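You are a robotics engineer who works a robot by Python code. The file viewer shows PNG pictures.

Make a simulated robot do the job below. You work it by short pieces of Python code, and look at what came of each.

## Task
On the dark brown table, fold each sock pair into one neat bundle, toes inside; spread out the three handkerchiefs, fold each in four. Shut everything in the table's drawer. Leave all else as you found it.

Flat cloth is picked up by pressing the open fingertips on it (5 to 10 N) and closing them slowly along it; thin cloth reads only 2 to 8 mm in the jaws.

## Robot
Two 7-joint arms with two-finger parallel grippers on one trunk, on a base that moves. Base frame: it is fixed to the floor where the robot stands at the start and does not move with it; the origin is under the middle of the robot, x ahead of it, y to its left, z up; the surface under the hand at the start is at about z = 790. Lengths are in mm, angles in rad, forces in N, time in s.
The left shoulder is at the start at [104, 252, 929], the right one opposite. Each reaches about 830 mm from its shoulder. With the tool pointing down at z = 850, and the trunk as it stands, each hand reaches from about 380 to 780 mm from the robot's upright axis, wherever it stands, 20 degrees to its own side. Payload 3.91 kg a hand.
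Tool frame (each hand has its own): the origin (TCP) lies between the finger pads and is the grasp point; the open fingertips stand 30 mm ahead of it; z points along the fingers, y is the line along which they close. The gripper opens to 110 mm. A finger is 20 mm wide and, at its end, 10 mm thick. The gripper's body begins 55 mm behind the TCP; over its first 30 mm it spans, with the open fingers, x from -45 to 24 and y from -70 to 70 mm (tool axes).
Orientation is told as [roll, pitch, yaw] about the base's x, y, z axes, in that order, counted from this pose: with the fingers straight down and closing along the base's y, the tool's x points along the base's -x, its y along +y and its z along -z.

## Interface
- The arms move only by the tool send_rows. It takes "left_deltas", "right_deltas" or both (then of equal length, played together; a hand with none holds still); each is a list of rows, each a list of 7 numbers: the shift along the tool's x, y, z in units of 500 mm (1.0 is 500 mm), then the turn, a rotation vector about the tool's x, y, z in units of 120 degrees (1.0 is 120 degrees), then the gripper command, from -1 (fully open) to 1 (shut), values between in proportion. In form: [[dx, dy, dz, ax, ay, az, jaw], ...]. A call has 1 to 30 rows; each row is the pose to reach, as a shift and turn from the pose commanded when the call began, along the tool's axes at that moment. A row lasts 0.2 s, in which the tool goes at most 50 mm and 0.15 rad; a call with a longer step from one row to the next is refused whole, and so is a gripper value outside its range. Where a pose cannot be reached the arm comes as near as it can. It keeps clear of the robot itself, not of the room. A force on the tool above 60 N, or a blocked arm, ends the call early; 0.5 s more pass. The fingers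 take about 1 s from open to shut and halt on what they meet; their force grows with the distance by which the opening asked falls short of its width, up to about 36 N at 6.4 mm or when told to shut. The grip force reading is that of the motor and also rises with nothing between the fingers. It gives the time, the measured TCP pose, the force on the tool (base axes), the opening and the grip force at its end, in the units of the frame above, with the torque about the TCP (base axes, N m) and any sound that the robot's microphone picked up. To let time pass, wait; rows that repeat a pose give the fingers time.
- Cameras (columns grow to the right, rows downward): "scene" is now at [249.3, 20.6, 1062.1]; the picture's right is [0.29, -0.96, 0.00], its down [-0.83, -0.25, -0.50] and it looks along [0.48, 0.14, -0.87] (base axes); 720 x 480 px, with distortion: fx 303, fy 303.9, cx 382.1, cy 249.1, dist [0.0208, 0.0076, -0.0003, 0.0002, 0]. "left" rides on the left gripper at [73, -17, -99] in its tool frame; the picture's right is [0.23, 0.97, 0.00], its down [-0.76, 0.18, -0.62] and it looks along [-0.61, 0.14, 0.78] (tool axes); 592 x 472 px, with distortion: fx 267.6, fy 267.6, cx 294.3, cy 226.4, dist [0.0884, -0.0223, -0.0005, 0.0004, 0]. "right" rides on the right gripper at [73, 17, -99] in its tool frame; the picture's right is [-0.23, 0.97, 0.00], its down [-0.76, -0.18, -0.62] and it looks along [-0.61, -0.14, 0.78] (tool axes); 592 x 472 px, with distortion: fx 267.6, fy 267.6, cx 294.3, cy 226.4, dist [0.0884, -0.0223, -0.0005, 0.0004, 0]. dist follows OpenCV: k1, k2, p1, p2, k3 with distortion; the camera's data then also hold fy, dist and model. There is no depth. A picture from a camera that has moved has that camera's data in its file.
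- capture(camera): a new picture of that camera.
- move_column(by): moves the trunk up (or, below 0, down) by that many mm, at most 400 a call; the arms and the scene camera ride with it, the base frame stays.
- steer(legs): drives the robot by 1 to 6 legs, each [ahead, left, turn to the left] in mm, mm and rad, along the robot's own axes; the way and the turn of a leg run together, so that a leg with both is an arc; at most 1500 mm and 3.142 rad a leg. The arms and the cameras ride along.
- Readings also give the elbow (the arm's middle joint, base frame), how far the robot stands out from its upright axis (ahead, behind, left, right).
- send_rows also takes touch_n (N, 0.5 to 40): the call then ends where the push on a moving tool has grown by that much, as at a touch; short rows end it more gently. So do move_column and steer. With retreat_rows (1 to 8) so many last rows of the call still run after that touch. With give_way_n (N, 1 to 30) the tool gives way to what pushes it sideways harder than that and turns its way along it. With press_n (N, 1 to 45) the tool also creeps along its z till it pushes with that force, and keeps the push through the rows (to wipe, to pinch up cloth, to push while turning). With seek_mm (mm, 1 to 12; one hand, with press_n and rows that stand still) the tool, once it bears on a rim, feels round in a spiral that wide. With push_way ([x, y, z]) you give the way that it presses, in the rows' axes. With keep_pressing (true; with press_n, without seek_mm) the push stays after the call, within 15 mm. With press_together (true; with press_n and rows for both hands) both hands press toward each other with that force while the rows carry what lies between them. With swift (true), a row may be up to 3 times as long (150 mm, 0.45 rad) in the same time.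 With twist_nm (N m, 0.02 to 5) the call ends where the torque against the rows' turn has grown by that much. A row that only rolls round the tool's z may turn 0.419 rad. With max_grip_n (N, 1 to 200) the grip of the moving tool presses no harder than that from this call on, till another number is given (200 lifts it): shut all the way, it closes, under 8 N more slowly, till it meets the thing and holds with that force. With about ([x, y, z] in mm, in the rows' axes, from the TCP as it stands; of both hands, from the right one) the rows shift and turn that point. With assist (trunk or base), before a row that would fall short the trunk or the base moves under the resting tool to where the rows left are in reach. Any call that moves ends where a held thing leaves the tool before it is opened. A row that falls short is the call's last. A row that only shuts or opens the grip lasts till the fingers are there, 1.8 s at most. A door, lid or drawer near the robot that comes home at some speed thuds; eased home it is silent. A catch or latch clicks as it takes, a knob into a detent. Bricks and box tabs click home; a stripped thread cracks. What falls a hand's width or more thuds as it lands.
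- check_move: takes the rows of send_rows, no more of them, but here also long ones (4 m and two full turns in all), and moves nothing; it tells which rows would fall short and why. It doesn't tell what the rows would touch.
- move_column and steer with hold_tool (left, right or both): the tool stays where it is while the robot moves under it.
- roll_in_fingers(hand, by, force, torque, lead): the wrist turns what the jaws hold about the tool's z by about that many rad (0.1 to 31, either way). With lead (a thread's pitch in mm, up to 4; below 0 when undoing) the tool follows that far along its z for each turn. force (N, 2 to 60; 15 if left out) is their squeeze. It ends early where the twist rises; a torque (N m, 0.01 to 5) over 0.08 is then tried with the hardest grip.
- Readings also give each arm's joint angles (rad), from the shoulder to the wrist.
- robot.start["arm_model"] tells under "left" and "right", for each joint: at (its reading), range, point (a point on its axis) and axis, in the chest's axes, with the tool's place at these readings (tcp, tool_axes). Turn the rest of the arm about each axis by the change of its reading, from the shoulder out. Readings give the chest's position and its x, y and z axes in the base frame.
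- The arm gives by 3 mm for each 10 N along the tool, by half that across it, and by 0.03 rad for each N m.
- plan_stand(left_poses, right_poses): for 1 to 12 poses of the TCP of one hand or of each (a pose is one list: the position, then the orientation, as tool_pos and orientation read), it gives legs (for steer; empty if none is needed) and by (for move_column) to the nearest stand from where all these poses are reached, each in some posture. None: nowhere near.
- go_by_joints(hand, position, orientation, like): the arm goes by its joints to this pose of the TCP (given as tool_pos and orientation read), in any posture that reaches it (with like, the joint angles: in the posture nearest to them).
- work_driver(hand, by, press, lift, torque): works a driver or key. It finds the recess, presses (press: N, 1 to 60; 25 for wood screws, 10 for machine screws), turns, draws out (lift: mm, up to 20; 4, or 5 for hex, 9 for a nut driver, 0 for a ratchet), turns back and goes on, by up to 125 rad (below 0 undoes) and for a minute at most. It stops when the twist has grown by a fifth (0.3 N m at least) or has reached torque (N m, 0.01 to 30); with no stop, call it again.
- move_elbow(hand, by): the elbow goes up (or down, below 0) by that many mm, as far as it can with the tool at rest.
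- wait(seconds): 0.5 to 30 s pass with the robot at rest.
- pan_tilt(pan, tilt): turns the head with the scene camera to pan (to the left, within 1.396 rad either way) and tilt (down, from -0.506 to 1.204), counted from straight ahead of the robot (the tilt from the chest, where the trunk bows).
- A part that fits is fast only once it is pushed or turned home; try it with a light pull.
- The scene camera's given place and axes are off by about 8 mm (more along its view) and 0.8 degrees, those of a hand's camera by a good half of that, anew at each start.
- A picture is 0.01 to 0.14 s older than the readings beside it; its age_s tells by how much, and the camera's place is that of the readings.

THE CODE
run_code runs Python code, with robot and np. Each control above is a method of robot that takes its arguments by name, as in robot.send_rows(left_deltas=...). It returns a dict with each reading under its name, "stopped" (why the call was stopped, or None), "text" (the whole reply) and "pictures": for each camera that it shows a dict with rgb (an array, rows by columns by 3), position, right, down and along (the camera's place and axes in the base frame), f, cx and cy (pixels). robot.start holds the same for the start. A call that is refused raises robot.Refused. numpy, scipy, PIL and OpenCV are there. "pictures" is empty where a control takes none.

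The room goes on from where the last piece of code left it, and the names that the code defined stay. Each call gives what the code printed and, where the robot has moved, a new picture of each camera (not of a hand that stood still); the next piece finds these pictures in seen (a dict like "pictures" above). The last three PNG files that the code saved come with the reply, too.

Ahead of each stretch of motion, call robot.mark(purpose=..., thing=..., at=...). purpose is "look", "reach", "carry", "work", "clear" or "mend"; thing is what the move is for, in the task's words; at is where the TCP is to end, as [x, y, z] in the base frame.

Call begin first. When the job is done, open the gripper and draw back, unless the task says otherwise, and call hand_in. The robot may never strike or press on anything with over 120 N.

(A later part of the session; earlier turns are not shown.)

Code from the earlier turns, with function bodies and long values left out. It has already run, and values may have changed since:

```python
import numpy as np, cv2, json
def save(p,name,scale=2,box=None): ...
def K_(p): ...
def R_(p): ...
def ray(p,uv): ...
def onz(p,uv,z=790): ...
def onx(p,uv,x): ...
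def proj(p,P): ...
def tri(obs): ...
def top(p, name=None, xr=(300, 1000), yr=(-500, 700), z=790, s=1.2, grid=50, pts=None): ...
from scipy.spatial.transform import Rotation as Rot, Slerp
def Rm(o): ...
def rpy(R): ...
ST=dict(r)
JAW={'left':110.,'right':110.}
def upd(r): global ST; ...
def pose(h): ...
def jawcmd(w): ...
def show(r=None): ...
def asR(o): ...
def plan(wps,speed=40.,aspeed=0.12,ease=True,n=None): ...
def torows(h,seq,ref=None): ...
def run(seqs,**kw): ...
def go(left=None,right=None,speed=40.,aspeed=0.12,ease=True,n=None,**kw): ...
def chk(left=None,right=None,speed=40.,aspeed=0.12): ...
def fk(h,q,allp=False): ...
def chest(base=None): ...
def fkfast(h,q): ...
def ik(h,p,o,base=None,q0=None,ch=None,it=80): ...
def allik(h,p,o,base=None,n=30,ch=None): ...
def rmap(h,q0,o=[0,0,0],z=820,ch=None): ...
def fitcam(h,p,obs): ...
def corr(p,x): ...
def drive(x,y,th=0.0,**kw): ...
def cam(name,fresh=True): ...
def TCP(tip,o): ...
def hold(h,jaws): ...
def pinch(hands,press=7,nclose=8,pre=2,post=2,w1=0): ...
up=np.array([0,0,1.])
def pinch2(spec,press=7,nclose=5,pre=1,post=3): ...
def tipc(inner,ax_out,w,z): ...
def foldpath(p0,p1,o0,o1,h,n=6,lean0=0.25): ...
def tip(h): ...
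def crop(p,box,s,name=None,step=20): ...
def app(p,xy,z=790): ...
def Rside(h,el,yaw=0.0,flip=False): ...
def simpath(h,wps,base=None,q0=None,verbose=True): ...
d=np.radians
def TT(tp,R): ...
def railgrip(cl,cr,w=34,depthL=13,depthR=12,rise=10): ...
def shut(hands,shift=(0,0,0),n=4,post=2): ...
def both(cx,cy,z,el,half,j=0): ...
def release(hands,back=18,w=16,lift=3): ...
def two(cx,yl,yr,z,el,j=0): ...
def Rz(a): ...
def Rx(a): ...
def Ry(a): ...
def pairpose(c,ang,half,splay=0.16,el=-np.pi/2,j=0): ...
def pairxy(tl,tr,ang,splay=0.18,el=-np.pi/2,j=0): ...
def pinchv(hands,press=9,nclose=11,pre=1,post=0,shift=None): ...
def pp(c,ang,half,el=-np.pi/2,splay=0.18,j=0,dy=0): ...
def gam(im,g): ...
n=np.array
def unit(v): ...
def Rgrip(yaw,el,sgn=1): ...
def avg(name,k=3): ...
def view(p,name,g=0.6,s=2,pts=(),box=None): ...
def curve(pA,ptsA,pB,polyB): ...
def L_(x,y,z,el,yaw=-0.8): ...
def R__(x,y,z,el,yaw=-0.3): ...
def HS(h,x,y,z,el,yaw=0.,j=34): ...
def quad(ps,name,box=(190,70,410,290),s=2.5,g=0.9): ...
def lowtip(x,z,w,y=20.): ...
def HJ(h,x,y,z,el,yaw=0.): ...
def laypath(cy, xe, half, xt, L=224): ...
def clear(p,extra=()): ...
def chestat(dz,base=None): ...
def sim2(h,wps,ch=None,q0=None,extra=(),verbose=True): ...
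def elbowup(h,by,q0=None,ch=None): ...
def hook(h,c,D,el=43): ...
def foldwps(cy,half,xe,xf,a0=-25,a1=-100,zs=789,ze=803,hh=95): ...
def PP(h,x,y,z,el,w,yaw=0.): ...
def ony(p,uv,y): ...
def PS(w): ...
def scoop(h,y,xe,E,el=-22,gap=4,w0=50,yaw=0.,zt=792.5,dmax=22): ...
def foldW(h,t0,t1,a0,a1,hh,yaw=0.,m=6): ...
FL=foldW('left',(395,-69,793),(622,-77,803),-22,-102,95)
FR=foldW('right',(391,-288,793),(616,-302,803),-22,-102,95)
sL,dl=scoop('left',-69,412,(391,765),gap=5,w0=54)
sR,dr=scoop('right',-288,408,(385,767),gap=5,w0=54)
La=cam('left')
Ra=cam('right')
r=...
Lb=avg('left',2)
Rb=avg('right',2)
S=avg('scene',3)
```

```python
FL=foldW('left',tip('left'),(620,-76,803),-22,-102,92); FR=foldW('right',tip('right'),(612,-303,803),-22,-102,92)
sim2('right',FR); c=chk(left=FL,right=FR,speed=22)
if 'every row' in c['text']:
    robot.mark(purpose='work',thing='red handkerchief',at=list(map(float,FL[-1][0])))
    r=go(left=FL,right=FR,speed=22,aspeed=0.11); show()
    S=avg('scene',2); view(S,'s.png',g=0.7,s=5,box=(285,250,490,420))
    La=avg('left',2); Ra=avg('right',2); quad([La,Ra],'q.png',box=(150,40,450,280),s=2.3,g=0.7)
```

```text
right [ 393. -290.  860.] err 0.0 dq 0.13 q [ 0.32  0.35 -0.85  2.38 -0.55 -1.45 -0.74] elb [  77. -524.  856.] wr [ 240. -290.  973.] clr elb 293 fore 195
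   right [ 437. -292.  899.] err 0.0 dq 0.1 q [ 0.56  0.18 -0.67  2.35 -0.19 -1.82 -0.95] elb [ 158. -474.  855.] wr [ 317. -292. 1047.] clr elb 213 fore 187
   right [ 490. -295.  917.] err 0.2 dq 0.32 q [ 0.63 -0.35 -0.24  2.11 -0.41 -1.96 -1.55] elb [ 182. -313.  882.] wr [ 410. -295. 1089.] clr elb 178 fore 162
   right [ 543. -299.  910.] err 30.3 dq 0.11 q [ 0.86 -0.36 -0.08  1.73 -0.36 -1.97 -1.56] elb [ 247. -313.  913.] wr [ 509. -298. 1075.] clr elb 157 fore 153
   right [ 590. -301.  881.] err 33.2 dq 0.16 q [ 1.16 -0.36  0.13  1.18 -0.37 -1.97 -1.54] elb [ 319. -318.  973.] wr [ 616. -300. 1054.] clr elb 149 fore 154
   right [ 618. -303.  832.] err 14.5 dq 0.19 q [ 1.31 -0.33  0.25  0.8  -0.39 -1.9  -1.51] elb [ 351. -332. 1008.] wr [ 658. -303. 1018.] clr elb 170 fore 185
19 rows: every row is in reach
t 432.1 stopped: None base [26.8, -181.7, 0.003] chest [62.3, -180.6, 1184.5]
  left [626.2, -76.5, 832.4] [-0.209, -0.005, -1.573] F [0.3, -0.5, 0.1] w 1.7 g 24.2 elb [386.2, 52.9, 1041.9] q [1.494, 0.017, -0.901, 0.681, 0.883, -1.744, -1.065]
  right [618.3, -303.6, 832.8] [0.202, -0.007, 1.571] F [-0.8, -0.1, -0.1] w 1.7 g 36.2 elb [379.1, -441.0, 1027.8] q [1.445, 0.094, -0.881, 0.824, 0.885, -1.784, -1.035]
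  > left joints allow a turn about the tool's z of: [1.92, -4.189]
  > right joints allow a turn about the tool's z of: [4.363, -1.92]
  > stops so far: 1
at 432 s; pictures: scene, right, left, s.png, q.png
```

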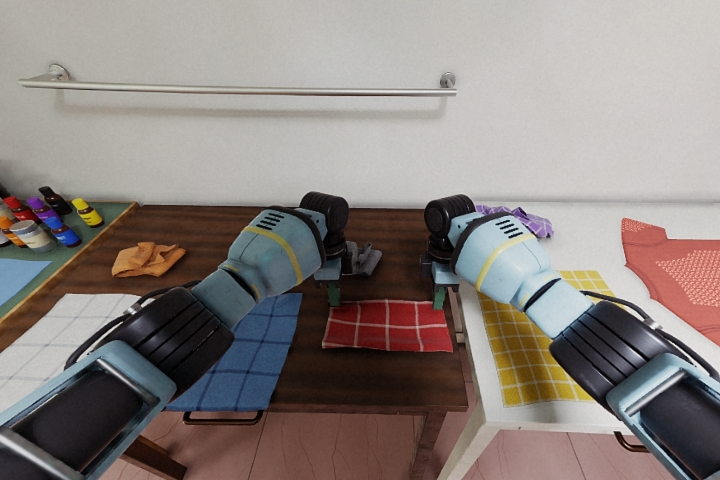

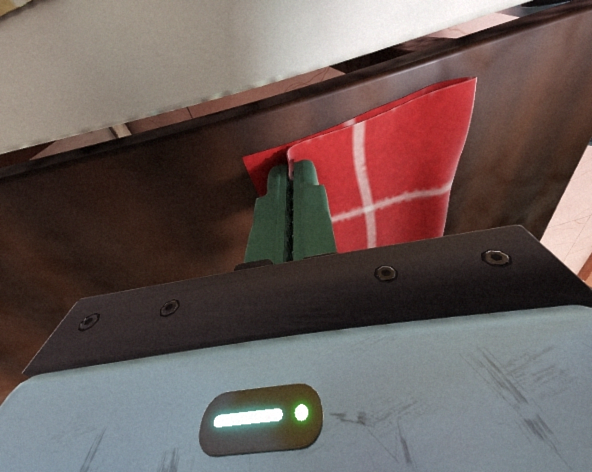

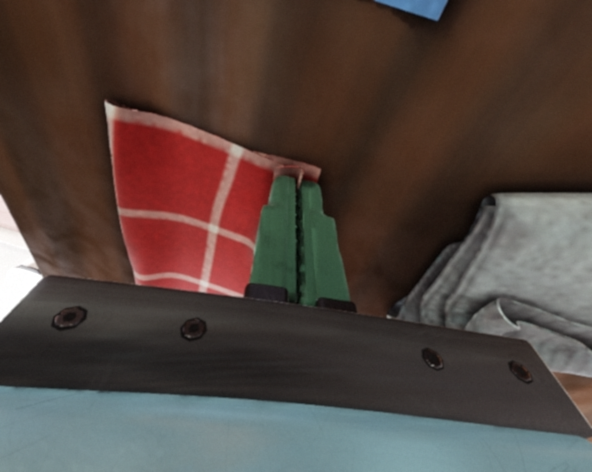

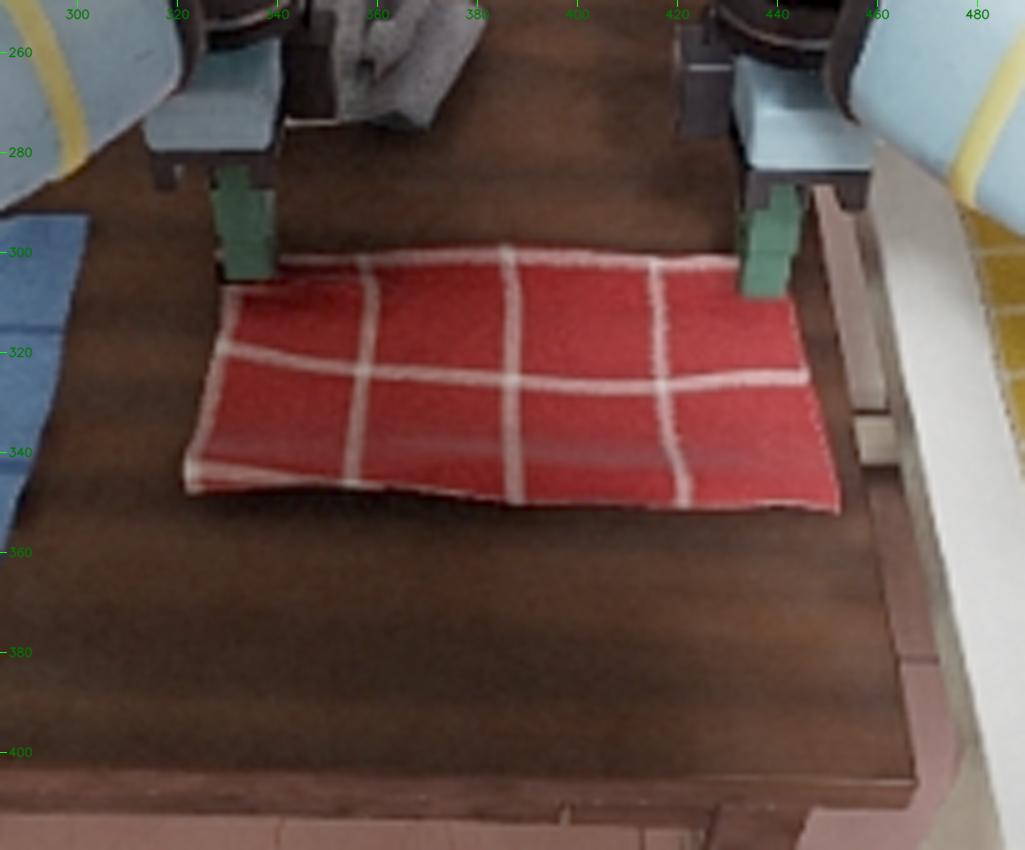

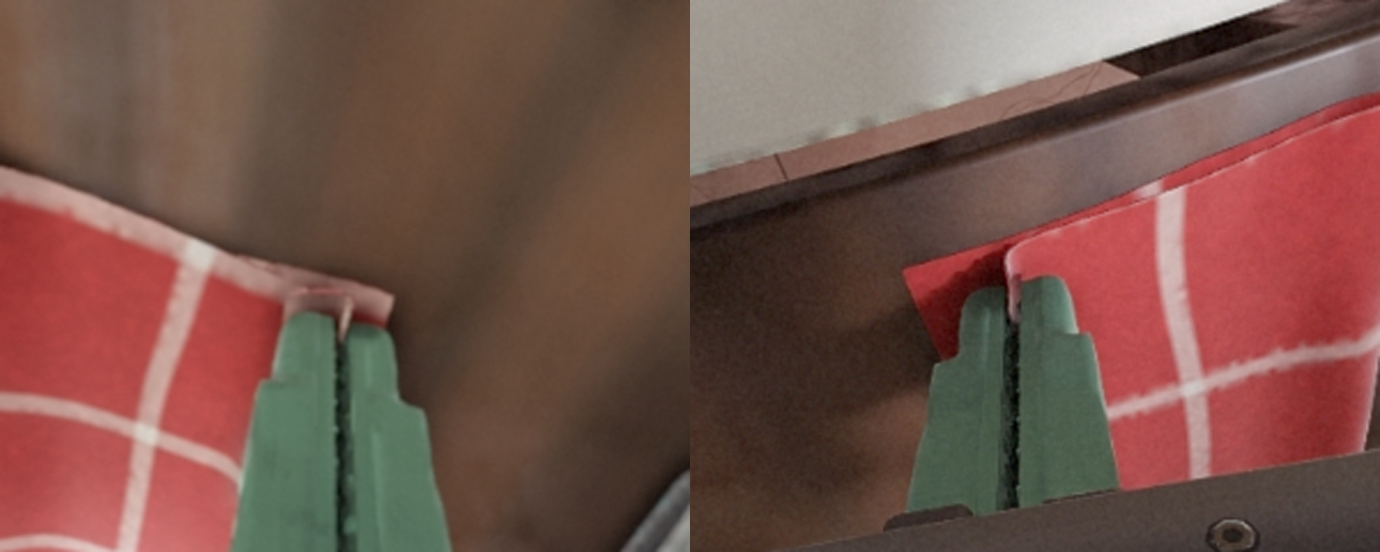

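```python
def relfold(hands,fw=(1,0,0),lift=45,wend=90,sweep=16,back=25,el=None):
    s={}; fw=n(fw,float)
    for h in hands:
        p,R=pose(h); R2=R if el is None else el[h]; sl=Slerp([0,1],Rot.from_matrix([R,R2])); t0=tip(h)
        P=[(4,0,8,0),(8,0,16,0),(12,0,19,0),(sweep+3,1,20,0),(sweep+5,7,24,0.1),(sweep+2,22,40,0.4),(sweep-back*.6,lift*.8,(40+wend)/2,0.75),(sweep-back,lift,wend,1)]
        s[h]=[(TT(t0+fw*a+up*b,sl(t).as_matrix()),sl(t).as_matrix(),w) for a,b,w,t in P]
    return s
s=relfold(['left','right'],el={'left':Rside('left',d(-90)),'right':Rside('right',d(-90))},back=45,lift=55)
print(robot.check_move(left_deltas=torows('left',s['left']),right_deltas=torows('right',s['right']))['text'])
robot.mark(purpose='clear',thing='red handkerchief',at=list(map(float,s['left'][-1][0])))
r=run(s); show()
S=avg('scene',2); top(S,'t.png',(380,720),(-380,20),795,2.6)
La=avg('left',2); Ra=avg('right',2); quad([La,Ra],'q.png',box=(120,40,480,280),s=1.9,g=0.7)
```

```text
every row is in reach
t 434.4 stopped: None base [26.8, -181.7, 0.003] chest [62.0, -180.7, 1184.8]
  left [590.6, -76.5, 887.4] [0.002, 0.002, -1.569] F [-0.2, 0.2, -0.3] w 89.9 g 0.0 elb [364.0, 120.0, 1006.0] q [1.363, 0.216, -0.876, 1.332, 0.836, -1.868, -0.78]
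  right [582.7, -303.4, 888.5] [0.005, 0.005, 1.572] F [0.3, -0.3, -0.2] w 90.1 g 0.2 elb [361.0, -505.0, 1011.1] q [1.374, 0.29, -0.918, 1.395, 0.908, -1.859, -0.756]
  > left joints allow a turn about the tool's z of: [2.269, -3.84]
  > right joints allow a turn about the tool's z of: [3.84, -2.269]
  > stops so far: 1
at 434 s; pictures: scene, right, left, t.png, q.png
```

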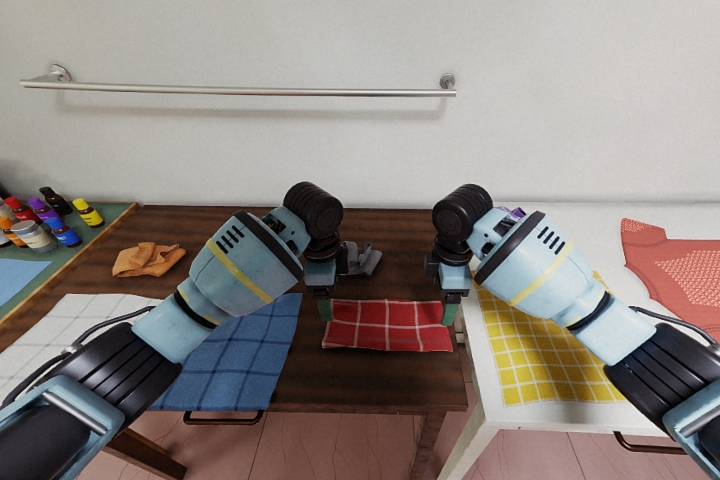

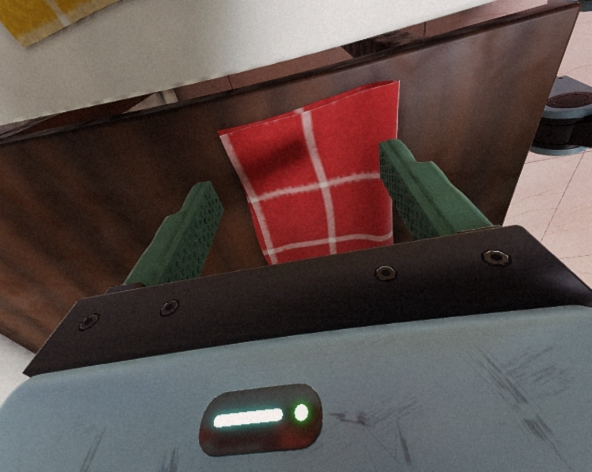

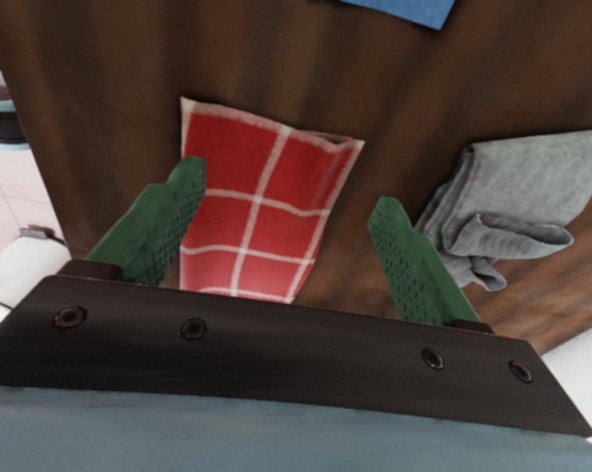

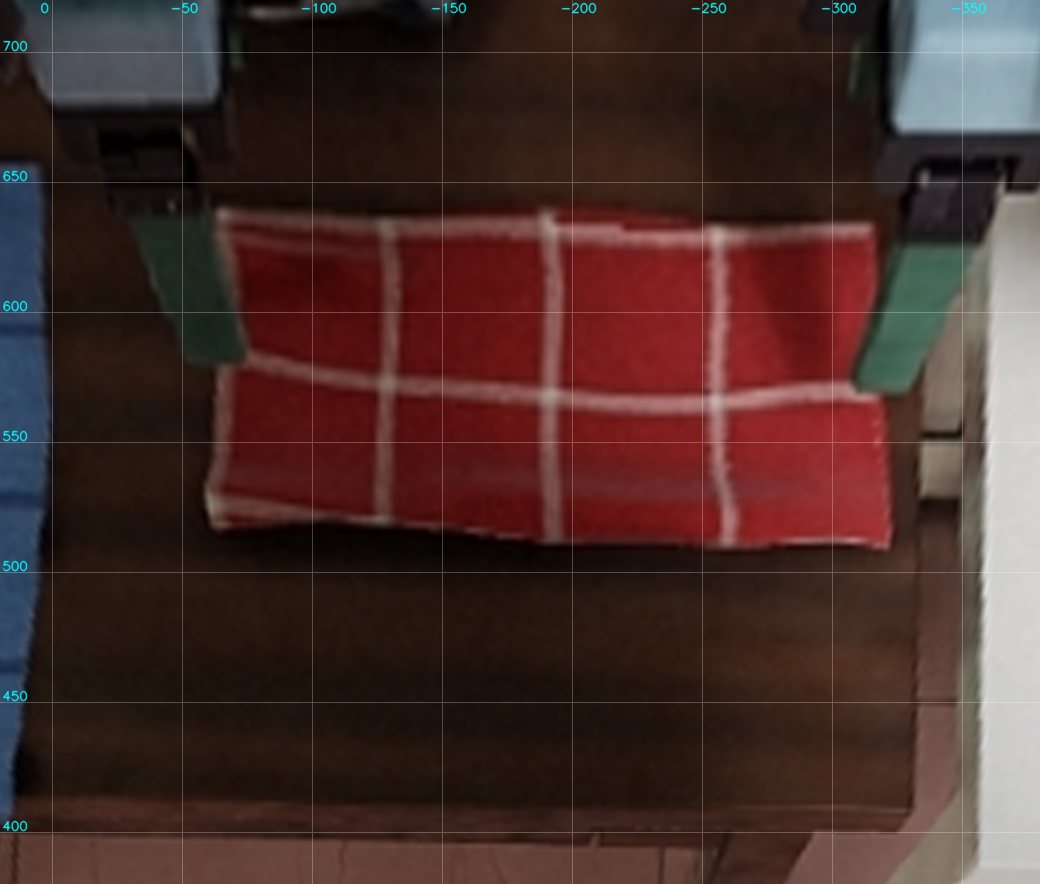

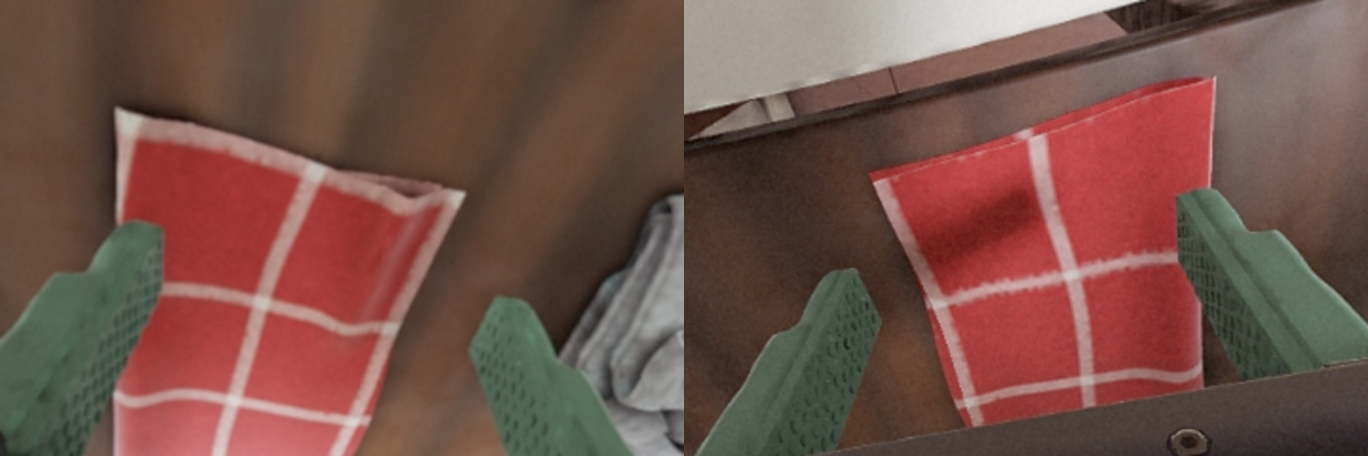

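```python
def stripposes(c,ang,dl,dr,z,w=90):
    """c: strip centre, ang: turn from 'along y'; dl, dr: fingertip rows from the centre toward left / right end"""
    e=Rz(ang)@n([0,1.,0]); L=Rz(ang)@Rside('left',-np.pi/2); R=Rz(ang)@Rside('right',-np.pi/2); c=n([c[0],c[1],z],float)
    return (TT(c+e*dl,L),L,w),(TT(c-e*dr,R),R,w)
c0=n([573.5,-190.5]); a0=-0.027; aT=np.pi/2-0.022
keys=[((573,-186),d(20)),((571,-190),d(42)),((566,-212),d(62)),((558,-240),d(80)),((545,-255),aT),((517,-255),aT)]
P0=stripposes(c0,a0,92,106,803); PK=[stripposes(c,a,92,107.5,794) for c,a in keys]
WL=[P0[0]]+[a for a,b in PK]; WR=[P0[1]]+[b for a,b in PK]
sim2('left',WL); sim2('right',WR); c=chk(left=WL,right=WR,speed=20,aspeed=0.12)
```

```text
left [576. -99. 833.] err 0.0 dq 0.03 q [ 1.29  0.18 -0.93  1.3   0.79 -1.77 -0.79] elb [350. 108. 983.] wr [ 576.  -98. 1023.] clr elb 203 fore 204
   left [ 542. -100.  824.] err 0.2 dq 0.08 q [ 1.17  0.2  -0.87  1.46  0.71 -1.84 -0.37] elb [327. 114. 955.] wr [ 542.  -99. 1014.] clr elb 186 fore 183
   left [ 509. -122.  824.] err 0.2 dq 0.08 q [ 1.08  0.14 -0.82  1.56  0.61 -1.92  0.04] elb [307.  96. 932.] wr [ 510. -121. 1014.] clr elb 178 fore 172
   left [ 485. -169.  824.] err 0.2 dq 0.08 q [ 1.02  0.01 -0.81  1.56  0.49 -1.97  0.42] elb [293.  54. 920.] wr [ 485. -169. 1014.] clr elb 176 fore 169
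   left [ 467. -224.  824.] err 0.3 dq 0.09 q [ 1.01 -0.12 -0.84  1.48  0.4  -1.97  0.77] elb [286.   8. 921.] wr [ 467. -224. 1014.] clr elb 178 fore 170
   left [ 453. -253.  824.] err 0.3 dq 0.09 q [ 0.99 -0.2  -0.86  1.45  0.35 -1.97  0.94] elb [277. -16. 922.] wr [ 453. -253. 1014.] clr elb 186 fore 177
   left [ 425. -253.  824.] err 0.0 dq 0.08 q [ 1.01 -0.13 -0.98  1.55  0.48 -1.97  1.09] elb [284.   5. 920.] wr [ 425. -253. 1014.] clr elb 184 fore 180
   right [ 571. -296.  833.] err 0.0 dq 0.04 q [ 1.28  0.29 -0.95  1.38  0.85 -1.76 -0.73] elb [ 345. -503.  986.] wr [ 571. -296. 1023.] clr elb 167 fore 177
   right [ 610. -287.  824.] err 0.0 dq 0.09 q [ 1.39  0.21 -1.03  1.13  0.89 -1.65 -1.18] elb [ 366. -476. 1010.] wr [ 610. -287. 1014.] clr elb 171 fore 180
   right [ 643. -270.  824.] err 0.0 dq 0.1 q [ 1.49  0.09 -1.09  0.85  0.94 -1.55 -1.66] elb [ 384. -436. 1037.] wr [ 643. -270. 1014.] clr elb 195 fore 194
   right [ 661. -262.  824.] err 0.3 dq 0.09 q [ 1.55 -0.   -1.12  0.64  0.98 -1.49 -2.08] elb [ 391. -405. 1056.] wr [ 661. -262. 1014.] clr elb 220 fore 205
   right [ 664. -259.  824.] err 0.2 dq 0.08 q [ 1.57 -0.03 -1.15  0.58  1.   -1.47 -2.41] elb [ 392. -397. 1062.] wr [ 664. -259. 1014.] clr elb 238 fore 211
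   right [ 652. -257.  824.] err 0.0 dq 0.07 q [ 1.55  0.03 -1.17  0.72  1.01 -1.5  -2.5 ] elb [ 390. -415. 1053.] wr [ 652. -257. 1014.] clr elb 233 fore 210
   right [ 624. -257.  824.] err 0.0 dq 0.14 q [ 1.49  0.13 -1.17  0.97  1.   -1.55 -2.37] elb [ 382. -448. 1035.] wr [ 624. -257. 1014.] clr elb 215 fore 204
21 rows: every row is in reach
at 434 s; pictures: scene
```

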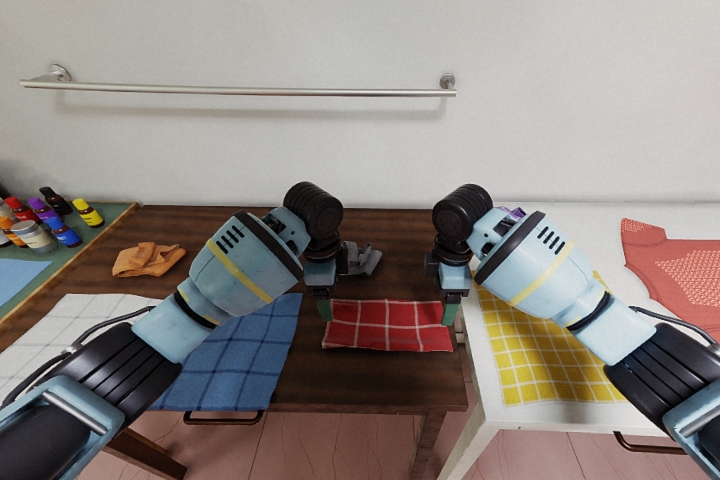

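```python
def armgap(WL,WR,ch=None):
    qL=qR=None; out=[]
    for a,b in zip(WL,WR):
        qL,e1,*_=sim2('left',[a],ch,qL,verbose=False); qR,e2,*_=sim2('right',[b],ch,qR,verbose=False)
        pl=ik('left',a[0],a[1],None,qL,ch)[2]; pr=ik('right',b[0],b[1],None,qR,ch)[2]
        seg=lambda P,T:np.array([P[3]+(P[5]-P[3])*t for t in np.linspace(0,1,12)]+[P[5]+(T-P[5])*t for t in (0.3,0.6)])
        A=seg(pl,a[0]);B=seg(pr,b[0]); out.append((round(float(np.linalg.norm(A[:,None]-B[None],axis=2).min())),round(max(e1,e2))))
    return out
print('CCW',armgap(WL,WR))
keys2=[((573,-186),-d(22)),((571,-190),-d(44)),((566,-212),-d(64)),((558,-240),-d(82)),((545,-255),-np.pi/2-0.022),((517,-255),-np.pi/2-0.022)]
P02=stripposes(c0,a0,106,92,803); PK2=[stripposes(c,a,107.5,92,794) for c,a in keys2]
WL2=[P02[0]]+[a for a,b in PK2]; WR2=[P02[1]]+[b for a,b in PK2]
print('CW',armgap(WL2,WR2)); sim2('left',WL2); sim2('right',WR2); c=chk(left=WL2,right=WR2,speed=20,aspeed=0.12)
```

```text
CCW [(198, 0), (200, 0), (197, 0), (166, 0), (123, 0), (109, 0), (128, 0)]
CW [(198, 0), (200, 0), (196, 0), (150, 6), (139, 62), (142, 83), (119, 13)]
   left [576. -85. 833.] err 0.0 dq 0.03 q [ 1.28  0.22 -0.92  1.32  0.79 -1.77 -0.8 ] elb [348. 119. 983.] wr [ 576.  -84. 1023.] clr elb 202 fore 203
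   left [613. -86. 824.] err 0.0 dq 0.09 q [ 1.38  0.16 -0.99  1.09  0.84 -1.66 -1.24] elb [ 367.   99. 1007.] wr [ 613.  -86. 1014.] clr elb 206 fore 206
   left [ 646. -113.  824.] err 0.0 dq 0.1 q [ 1.49  0.01 -1.05  0.76  0.89 -1.55 -1.71] elb [ 384.   50. 1040.] wr [ 646. -113. 1014.] clr elb 226 fore 222
   left [ 663. -165.  824.] err 5.7 dq 0.2 q [ 1.63 -0.27 -1.07  0.25  0.92 -1.39 -2.2 ] elb [ 378.  -59. 1099.] wr [ 657. -163. 1015.] clr elb 257 fore 223
   left [ 664. -225.  824.] err 55.2 dq 0.4 q [ 1.68 -0.36 -1.45  0.19  1.3  -1.3  -2.43] elb [ 370.  -74. 1095.] wr [ 636. -211. 1020.] clr elb 307 fore 222
   left [ 652. -257.  824.] err 32.1 dq 0.12 q [ 1.68 -0.36 -1.57  0.29  1.39 -1.29 -2.49] elb [ 369.  -75. 1093.] wr [ 621. -237. 1020.] clr elb 305 fore 228
   left [ 624. -257.  824.] err 22.4 dq 0.02 q [ 1.67 -0.36 -1.57  0.34  1.38 -1.33 -2.44] elb [ 368.  -75. 1090.] wr [ 612. -249. 1017.] clr elb 302 fore 220
   right [ 571. -282.  833.] err 0.2 dq 0.03 q [ 1.29  0.25 -0.96  1.36  0.84 -1.76 -0.72] elb [ 348. -493.  986.] wr [ 571. -282. 1023.] clr elb 167 fore 177
   right [ 539. -271.  824.] err 0.2 dq 0.08 q [ 1.19  0.25 -0.92  1.48  0.76 -1.81 -0.31] elb [ 328. -491.  961.] wr [ 539. -271. 1014.] clr elb 146 fore 157
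   right [ 507. -256.  824.] err 0.2 dq 0.08 q [ 1.1   0.21 -0.86  1.6   0.68 -1.9   0.1 ] elb [ 309. -480.  938.] wr [ 507. -256. 1014.] clr elb 132 fore 141
   right [ 483. -252.  824.] err 0.1 dq 0.07 q [ 1.01  0.18 -0.8   1.69  0.59 -1.97  0.45] elb [ 288. -471.  918.] wr [ 483. -252. 1014.] clr elb 127 fore 129
   right [ 467. -253.  824.] err 0.2 dq 0.09 q [ 1.    0.22 -0.84  1.75  0.63 -1.97  0.82] elb [ 285. -483.  918.] wr [ 467. -253. 1014.] clr elb 127 fore 129
   right [ 453. -253.  824.] err 0.2 dq 0.07 q [ 1.    0.24 -0.88  1.8   0.66 -1.97  1.03] elb [ 282. -491.  917.] wr [ 453. -253. 1014.] clr elb 129 fore 130
   right [ 425. -253.  824.] err 0.2 dq 0.05 q [ 0.98  0.29 -0.94  1.9   0.7  -1.97  1.13] elb [ 277. -505.  917.] wr [ 425. -253. 1014.] clr elb 131 fore 133
21 rows: left hand would fall short: row 14, 15, 16, 17, 18, 19, 20, 21 (row 14: the arm is stretched; short by 20.0 mm and 0.105 rad; the last pose is in reach with the trunk moved by -300.0 mm; with assist the robot looks for a place from which the rows are in reach)
at 434 s; pictures: scene
```

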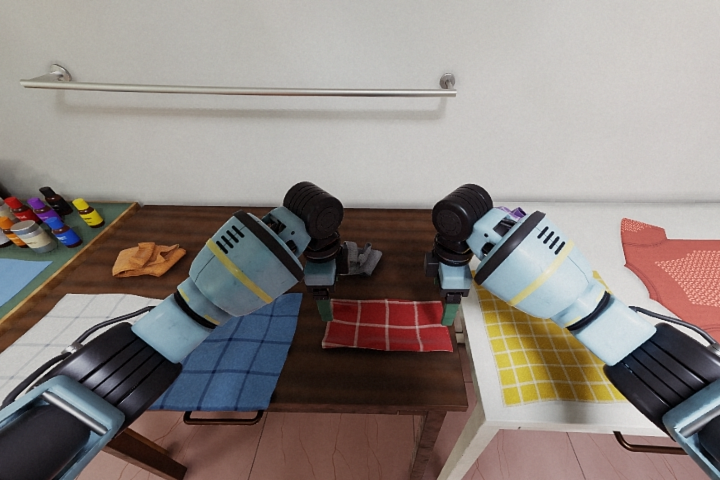

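```python
keys=[((570,-186),d(20)),((562,-187),d(42)),((550,-195),d(62)),((538,-206),d(79)),((530,-211),aT-0.03),((518,-212),aT)]
P0=stripposes(c0,a0,92,106,803); PK=[stripposes(c,a,92,107.5,794) for c,a in keys]
WL=[P0[0]]+[a for a,b in PK]; WR=[P0[1]]+[b for a,b in PK]
print(armgap(WL,WR)); c=chk(left=WL,right=WR,speed=20,aspeed=0.12)
print('edge x at -212', np.interp(-212,[-329,-130,122,392,580],[407.5,411.3,416.7,422.8,428.2]))
```

```text
[(198, 0), (200, 0), (198, 0), (175, 0), (141, 0), (126, 0), (130, 0)]
20 rows: every row is in reach
edge x at -212 409.7341708542714
at 434 s; pictures: scene
```

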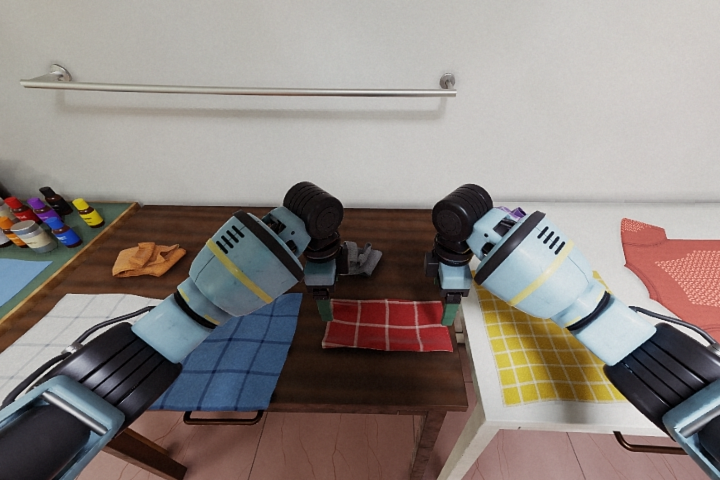

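```python
def pressturn(P0,PK,press=6,speed=17,aspeed=0.11,look=None):
    r=go(left=[(P0[0][0]+up*14,P0[0][1],P0[0][2]),(P0[0][0]-up*5,P0[0][1],P0[0][2])],right=[(P0[1][0]+up*14,P0[1][1],P0[1][2]),(P0[1][0]-up*5,P0[1][1],P0[1][2])],speed=16)
    if r['stopped']: return r
    r=upd(robot.send_rows(left_deltas=hold('left',[JAW['left']]*2),right_deltas=hold('right',[JAW['right']]*2),press_n=press))
    print('pressed',r['stopped'],tip('left').round(1),tip('right').round(1),ST['left_force'],ST['right_force'])
    zl,zr=pose('left')[0][2],pose('right')[0][2]
    WL=[(n([a[0][0],a[0][1],zl]),a[1],a[2]) for a,b in PK]; WR=[(n([b[0][0],b[0][1],zr]),b[1],b[2]) for a,b in PK]
    return go(left=WL,right=WR,speed=speed,aspeed=aspeed,press_n=press)
robot.mark(purpose='work',thing='red handkerchief',at=list(map(float,WL[-1][0])))
r=pressturn(P0,PK); show()
S=avg('scene',2); view(S,'s.png',g=0.7,s=5,box=(285,250,490,440))
```

```text
pressed None [576.3 -98.6 794.3] [ 570.9 -296.1  794. ] [0.2, 0.0, 1.2] [0.3, -0.8, 1.2]
t 440.6 stopped: None base [26.9, -181.7, 0.003] chest [61.8, -180.4, 1184.6]
  left [426.3, -208.8, 823.3] [0.003, 0.0, -0.024] F [2.0, 0.3, 6.9] w 89.9 g 0.1 elb [258.2, 22.0, 898.1] q [0.902, -0.08, -0.852, 1.669, 0.365, -2.047, 0.955]
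  right [626.7, -214.3, 823.9] [0.005, 0.005, 3.115] F [1.2, -0.6, 5.3] w 90.1 g 0.1 elb [386.9, -405.0, 1045.0] q [1.527, 0.002, -1.211, 0.827, 1.007, -1.518, -2.356]
  > left joints allow a turn about the tool's z of: [4.538, -1.92]
  > right joints allow a turn about the tool's z of: [5.585, -0.698]
  > stops so far: 1
at 441 s; pictures: scene, right, left, s.png
```

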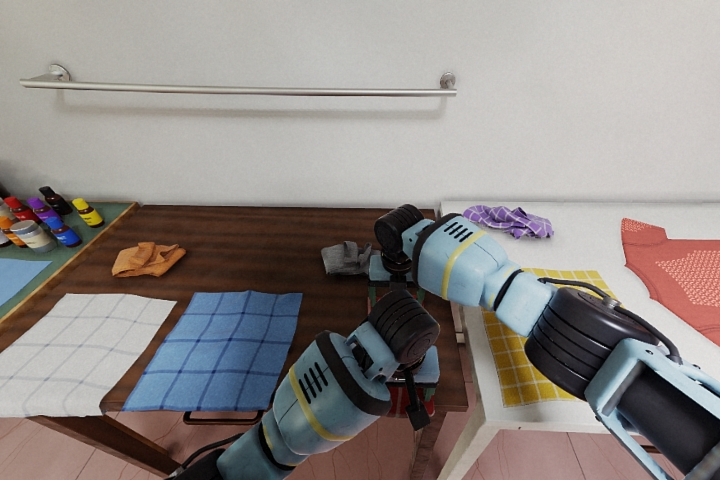

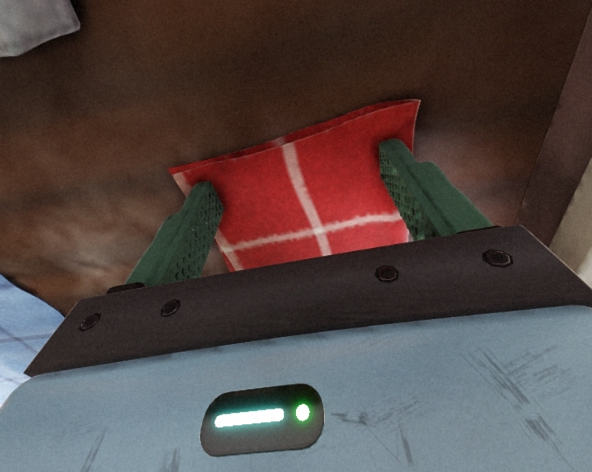

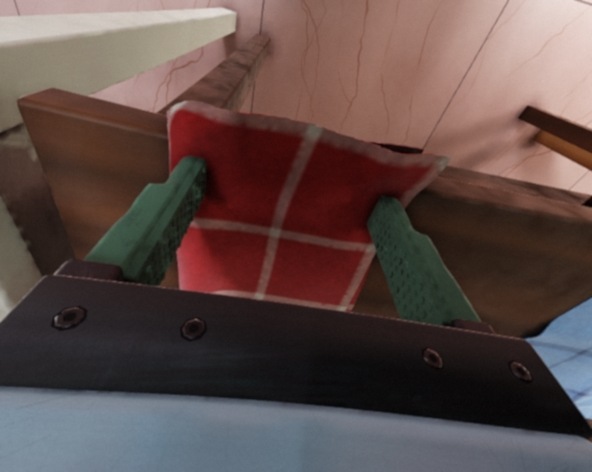

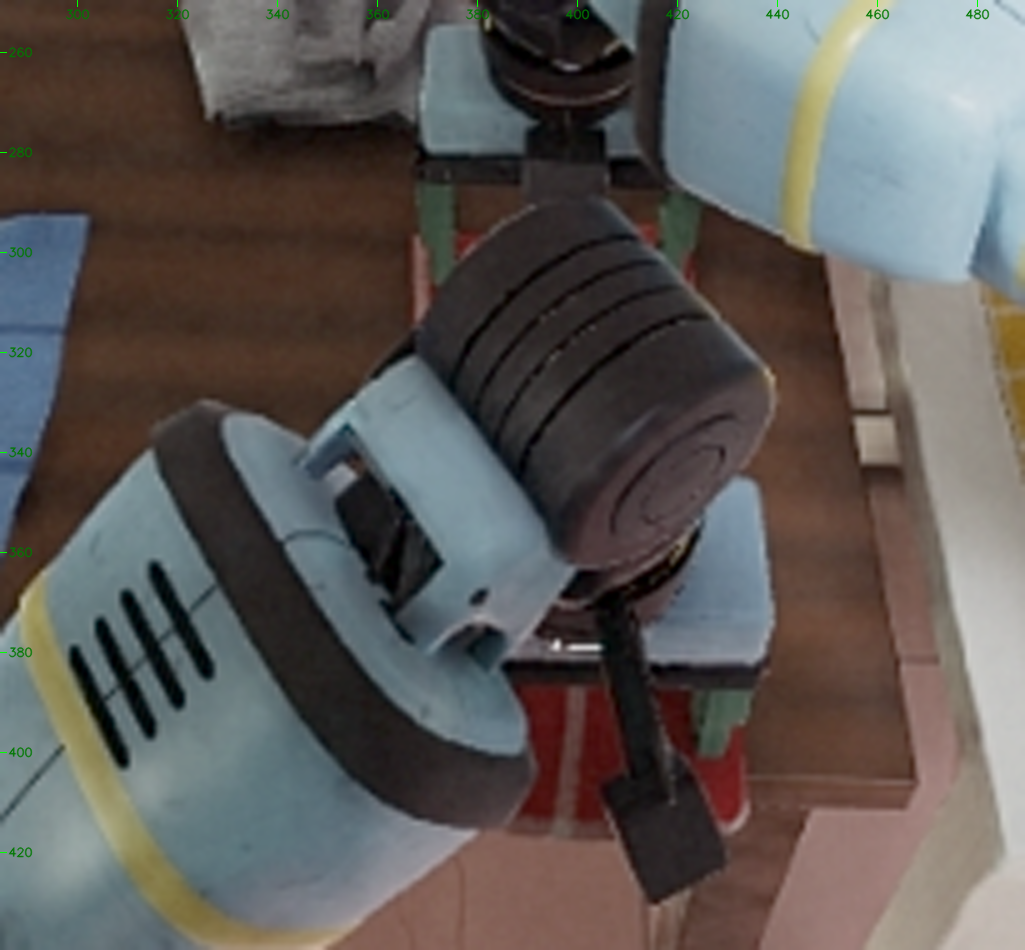

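```python
def RS_(h,el,sp=0.18):
    a,b=pairpose([0,0,0],0,0,sp,d(el)); return (a if h=='left' else b)[1]
def HSp(h,x,y,z,el,w,sp=0.18): R=RS_(h,el,sp); return (TT([x,y,z],R),R,w)
pl,Rl=pose('left'); pr,Rr_=pose('right')
RLm=Rz(0.7)@Rside('left',d(-72)); RRm=Rz(0.8)@Rside('right',d(-80))
WL=[(pl+[0,0,22],Rl,90),(TT([410,-165,850],RLm),RLm,75),HSp('left',374,-150,845,-42,58,0.2),HSp('left',376,-167,792,-22,54)]
WR=[(pr+[0,0,22],Rr_,90),(TT([540,-290,865],RRm),RRm,75),HSp('right',385,-285,850,-42,58,0.2),HSp('right',374,-257,792,-22,54)]
print(armgap(WL,WR)); sim2('right',WR); c=chk(left=WL,right=WR,speed=32,aspeed=0.13)
if 'every row' in c['text']:
    robot.mark(purpose='reach',thing='red handkerchief',at=list(map(float,WL[-1][0])))
    r=go(left=WL,right=WR,speed=32,aspeed=0.13); show()
    S=avg('scene',2); top(S,'t.png',(340,700),(-380,-40),795,2.8)
    La=avg('left',2); Ra=avg('right',2); quad([La,Ra],'q.png',box=(170,60,430,280),s=2.6,g=0.6)
```

```text
[(132, 0), (185, 0), (175, 13), (128, 0)]
   right [ 627. -214.  846.] err 0.1 dq 0.03 q [ 1.55  0.02 -1.2   0.88  1.02 -1.57 -2.33] elb [ 390. -411. 1053.] wr [ 626. -213. 1036.] clr elb 229 fore 221
   right [ 536. -294.  895.] err 0.3 dq 0.12 q [ 1.31  0.46 -0.98  1.74  0.98 -1.71 -1.36] elb [ 336. -557. 1003.] wr [ 513. -317. 1082.] clr elb 185 fore 206
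   right [ 363. -291.  870.] err 12.6 dq 0.16 q [ 0.78  0.69 -1.29  2.47 -0.22 -1.51 -0.25] elb [ 191. -623.  926.] wr [ 231. -322.  985.] clr elb 171 fore 179
   right [ 347. -262.  803.] err 0.0 dq 0.15 q [ 0.61  0.62 -1.49  2.2  -0.91 -1.34 -0.04] elb [ 145. -603.  897.] wr [ 173. -296.  873.] clr elb 215 fore 207
21 rows: every row is in reach
t 445.4 stopped: None base [26.8, -181.7, 0.003] chest [62.2, -180.4, 1184.7]
  left [348.1, -161.9, 801.0] [1.194, -0.073, -1.741] F [0.3, 0.0, 0.4] w 54.0 g 0.2 elb [368.2, 71.0, 1007.0] q [1.497, 0.059, -2.402, 2.079, -0.257, -1.96, 0.717]
  right [345.8, -261.5, 800.9] [-1.19, -0.071, 1.738] F [1.7, 1.6, 0.3] w 54.0 g 0.0 elb [98.2, -595.0, 886.0] q [0.424, 0.595, -1.29, 2.19, -0.955, -1.201, -0.136]
  > left joints allow a turn about the tool's z of: [4.014, -3.316]
  > right joints allow a turn about the tool's z of: [2.269, -3.84]
  > stops so far: 1
at 445 s; pictures: scene, right, left, t.png, q.png
```

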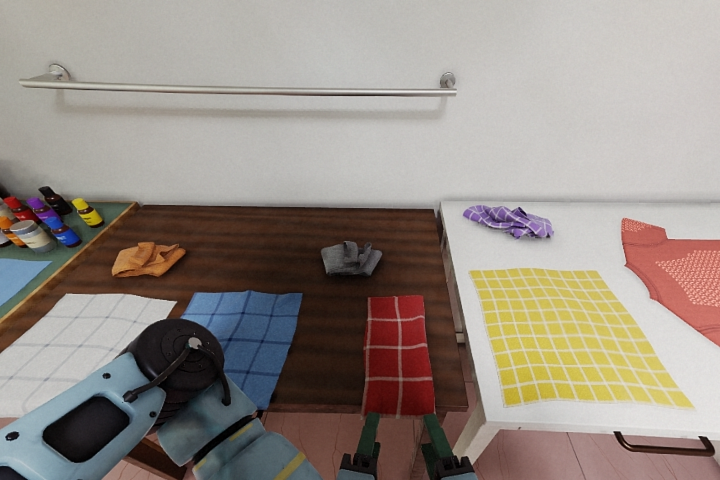

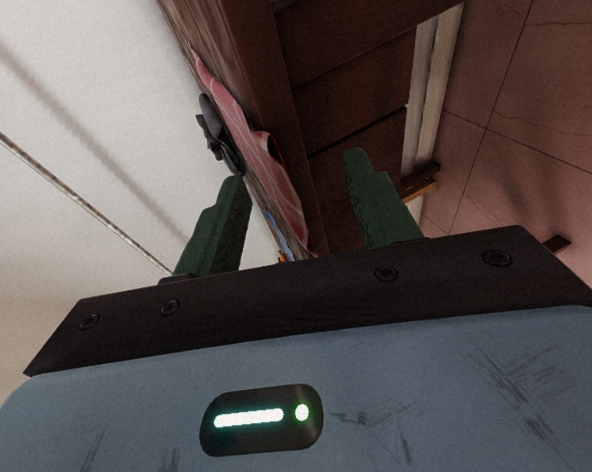

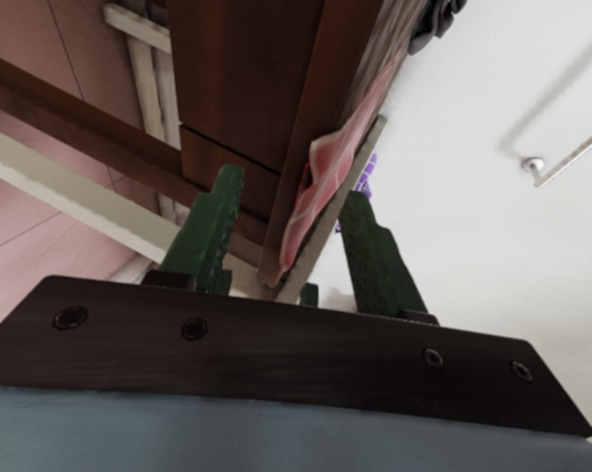

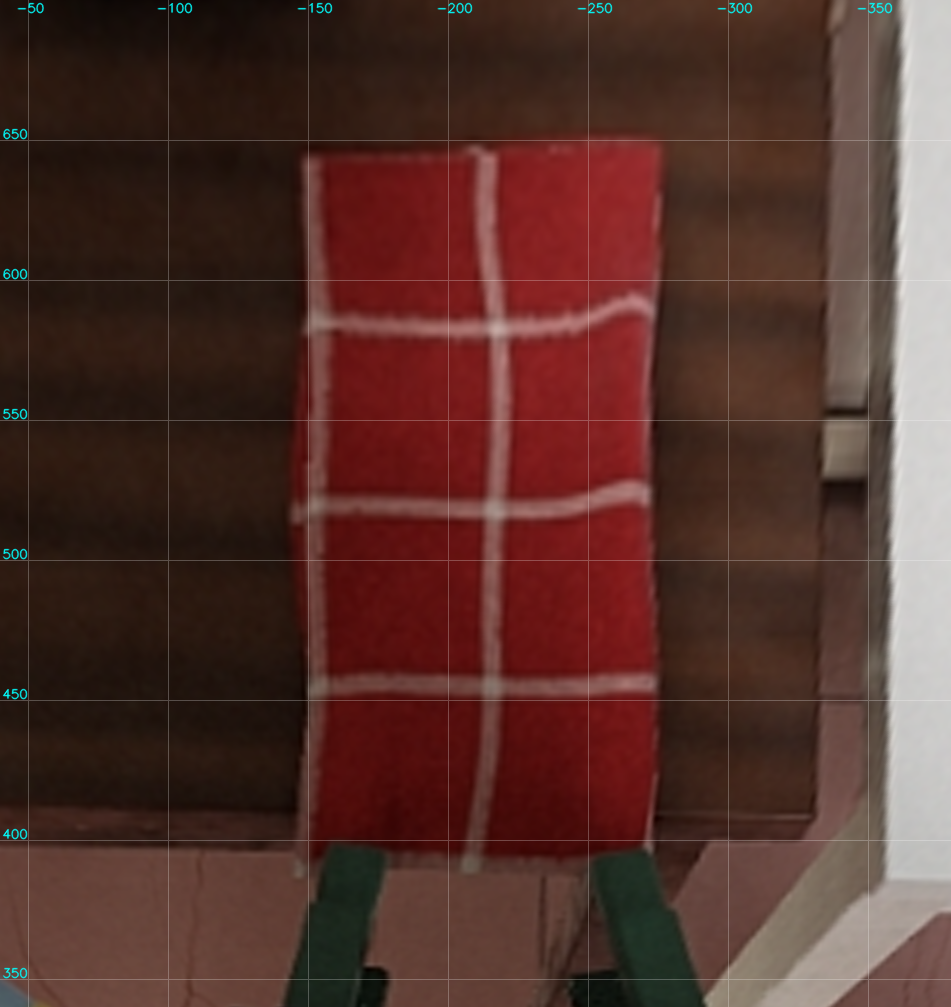

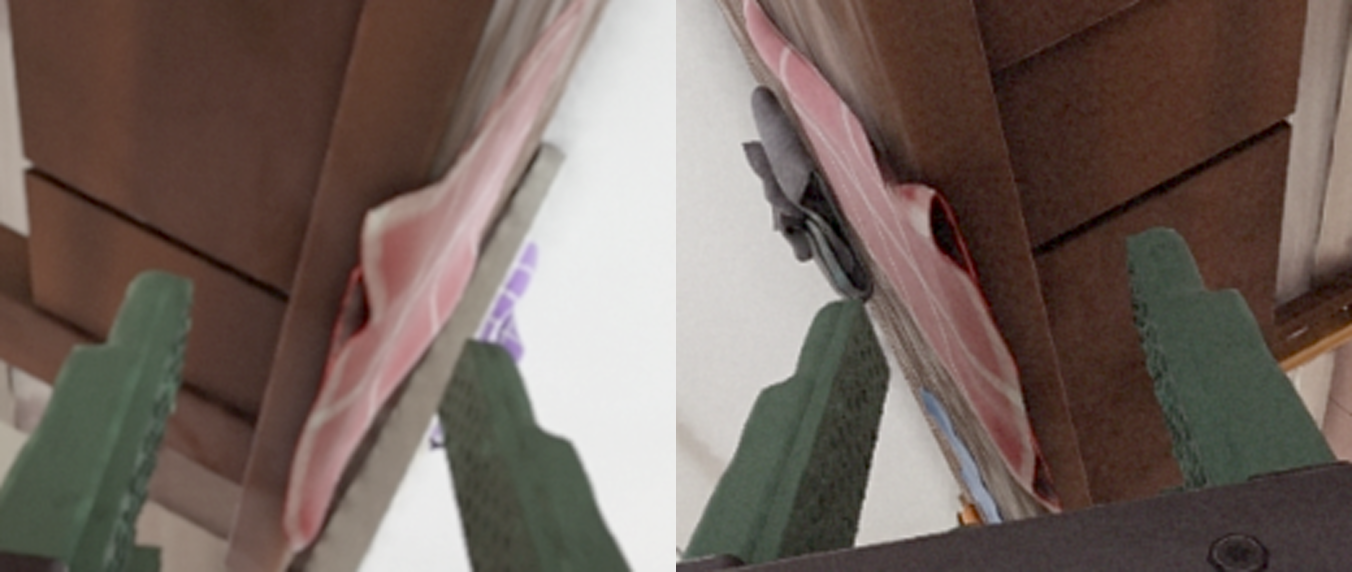

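```python
def scoop2(R,y,xe,E,gap=5,w0=54,zt=793,dmax=24):
    a=np.arcsin(-R[2,2]/np.hypot(R[0,2],R[2,2])); nn=R[:,1] if R[2,1]<0 else -R[:,1]
    E=n(E,float); rad=np.hypot(xe-E[0],zt-E[1]); th0=np.arctan2(zt-E[1],xe-E[0])
    dx=min(xe-gap-E[0],dmax*np.cos(a)); off=n([dx,-dx*np.tan(a)]); I0=E+off
    zl=min(I0[1]-7,772); wl=(zt+8-zl)/np.cos(a)
    P=[(E[0]+2,zl,max(wl,w0-6)),(I0[0]-1,zl+1,wl+2),(I0[0],I0[1],max(18,(zt+8-I0[1])/np.cos(a)))]
    k=max(1,int(np.ceil(np.degrees(th0+0.12)/13)))
    for i,th in enumerate(np.linspace(th0,-0.12,k+1)[1:]):
        e=n([xe-rad*np.cos(th),zt-rad*np.sin(th)])+off; P.append((min(e[0]+0.5,xe-gap),e[1],max(14,(zt+9-e[1])/np.cos(a))))
    x,z,_=P[-1]; P+=[(x,z+1.5,7),(x,z+3,0),(x,z+3,0),(x,z+3,0)]
    return [(TT(n([x,y,z])-nn*w/2,R),R,w) for x,z,w in P]
def pad2(a,b):
    while len(a)<len(b): a=a[:3]+[a[2]]+a[3:]
    while len(b)<len(a): b=b[:3]+[b[2]]+b[3:]
    return a,b
def foldW2(h,t0,t1,a0,a1,hh,m=6,sp=0.18):
    out=[]; t0=n(t0,float); t1=n(t1,float)
    for k in range(1,m+1):
        t=k/m; s=0.55*(1-np.cos(np.pi*t))/2+0.45*t; p=t0+(t1-t0)*s+up*hh*max(0,np.sin(np.pi*t))**0.9
        out.append(HSp(h,*p,a0+(a1-a0)*min(1,t*1.08),0,sp))
    return out
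sL,sR=pad2(scoop2(RS_('left',-22),-165,411,(390,789)),scoop2(RS_('right',-22),-256,409,(391,789)))
print([ (p+30*R[:,2]).round().tolist()+[round(w)] for p,R,w in sL])
FL=foldW2('left',(405,-165,793),(625,-168,806),-22,-100,92); FR=foldW2('right',(404,-256,793),(633,-259,806),-22,-100,92)
c=chk(left=[sL[1],sL[-1]]+FL,right=[sR[1],sR[-1]]+FR,speed=22)
sim2('left',[sL[1],sL[-1]]+FL)
```

```text
[[401.0, -165.0, 794.0, 48], [411.0, -165.0, 788.0, 33], [410.0, -165.0, 792.0, 20], [409.0, -165.0, 794.0, 17], [409.0, -165.0, 796.0, 14], [407.0, -165.0, 794.0, 7], [406.0, -165.0, 792.0, 0], [406.0, -165.0, 792.0, 0], [406.0, -165.0, 792.0, 0]]
21 rows: every row is in reach
   left [ 384. -160.  799.] err 0.0 dq 0.05 q [ 1.55  0.1  -2.38  2.04 -0.23 -1.86  0.72] elb [ 378.   83. 1024.] wr [ 211. -126.  870.] clr elb 228 fore 196
   left [ 379. -160.  803.] err 0.1 dq 0.02 q [ 1.55  0.09 -2.38  2.05 -0.23 -1.88  0.72] elb [ 377.   82. 1023.] wr [ 205. -125.  873.] clr elb 235 fore 199
   left [ 406. -160.  861.] err 0.0 dq 0.1 q [ 1.73  0.23 -2.16  2.24  0.11 -1.68  0.62] elb [ 398.  123. 1085.] wr [ 255. -126.  971.] clr elb 249 fore 210
   left [ 449. -160.  900.] err 0.0 dq 0.11 q [ 1.88  0.35 -1.96  2.2   0.53 -1.4   0.45] elb [ 401.  158. 1139.] wr [ 329. -126. 1044.] clr elb 308 fore 244
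   left [ 502. -161.  918.] err 0.0 dq 0.12 q [ 1.97  0.38 -1.86  1.97  0.97 -1.17  0.15] elb [ 400.  170. 1169.] wr [ 421. -127. 1086.] clr elb 357 fore 271
   left [ 556. -162.  912.] err 0.0 dq 0.11 q [ 1.95  0.33 -1.8   1.61  1.39 -1.11 -0.25] elb [ 405.  151. 1166.] wr [ 517. -128. 1095.] clr elb 375 fore 298
   left [ 602. -162.  883.] err 0.0 dq 0.14 q [ 1.85  0.17 -1.73  1.12  1.69 -1.24 -0.65] elb [ 411.  100. 1135.] wr [ 609. -128. 1070.] clr elb 343 fore 279
   left [ 630. -163.  835.] err 0.1 dq 0.29 q [ 1.73 -0.08 -1.69  0.5   1.8  -1.36 -1.01] elb [ 400.   14. 1097.] wr [ 663. -129. 1019.] clr elb 306 fore 228
at 445 s; pictures: scene
```

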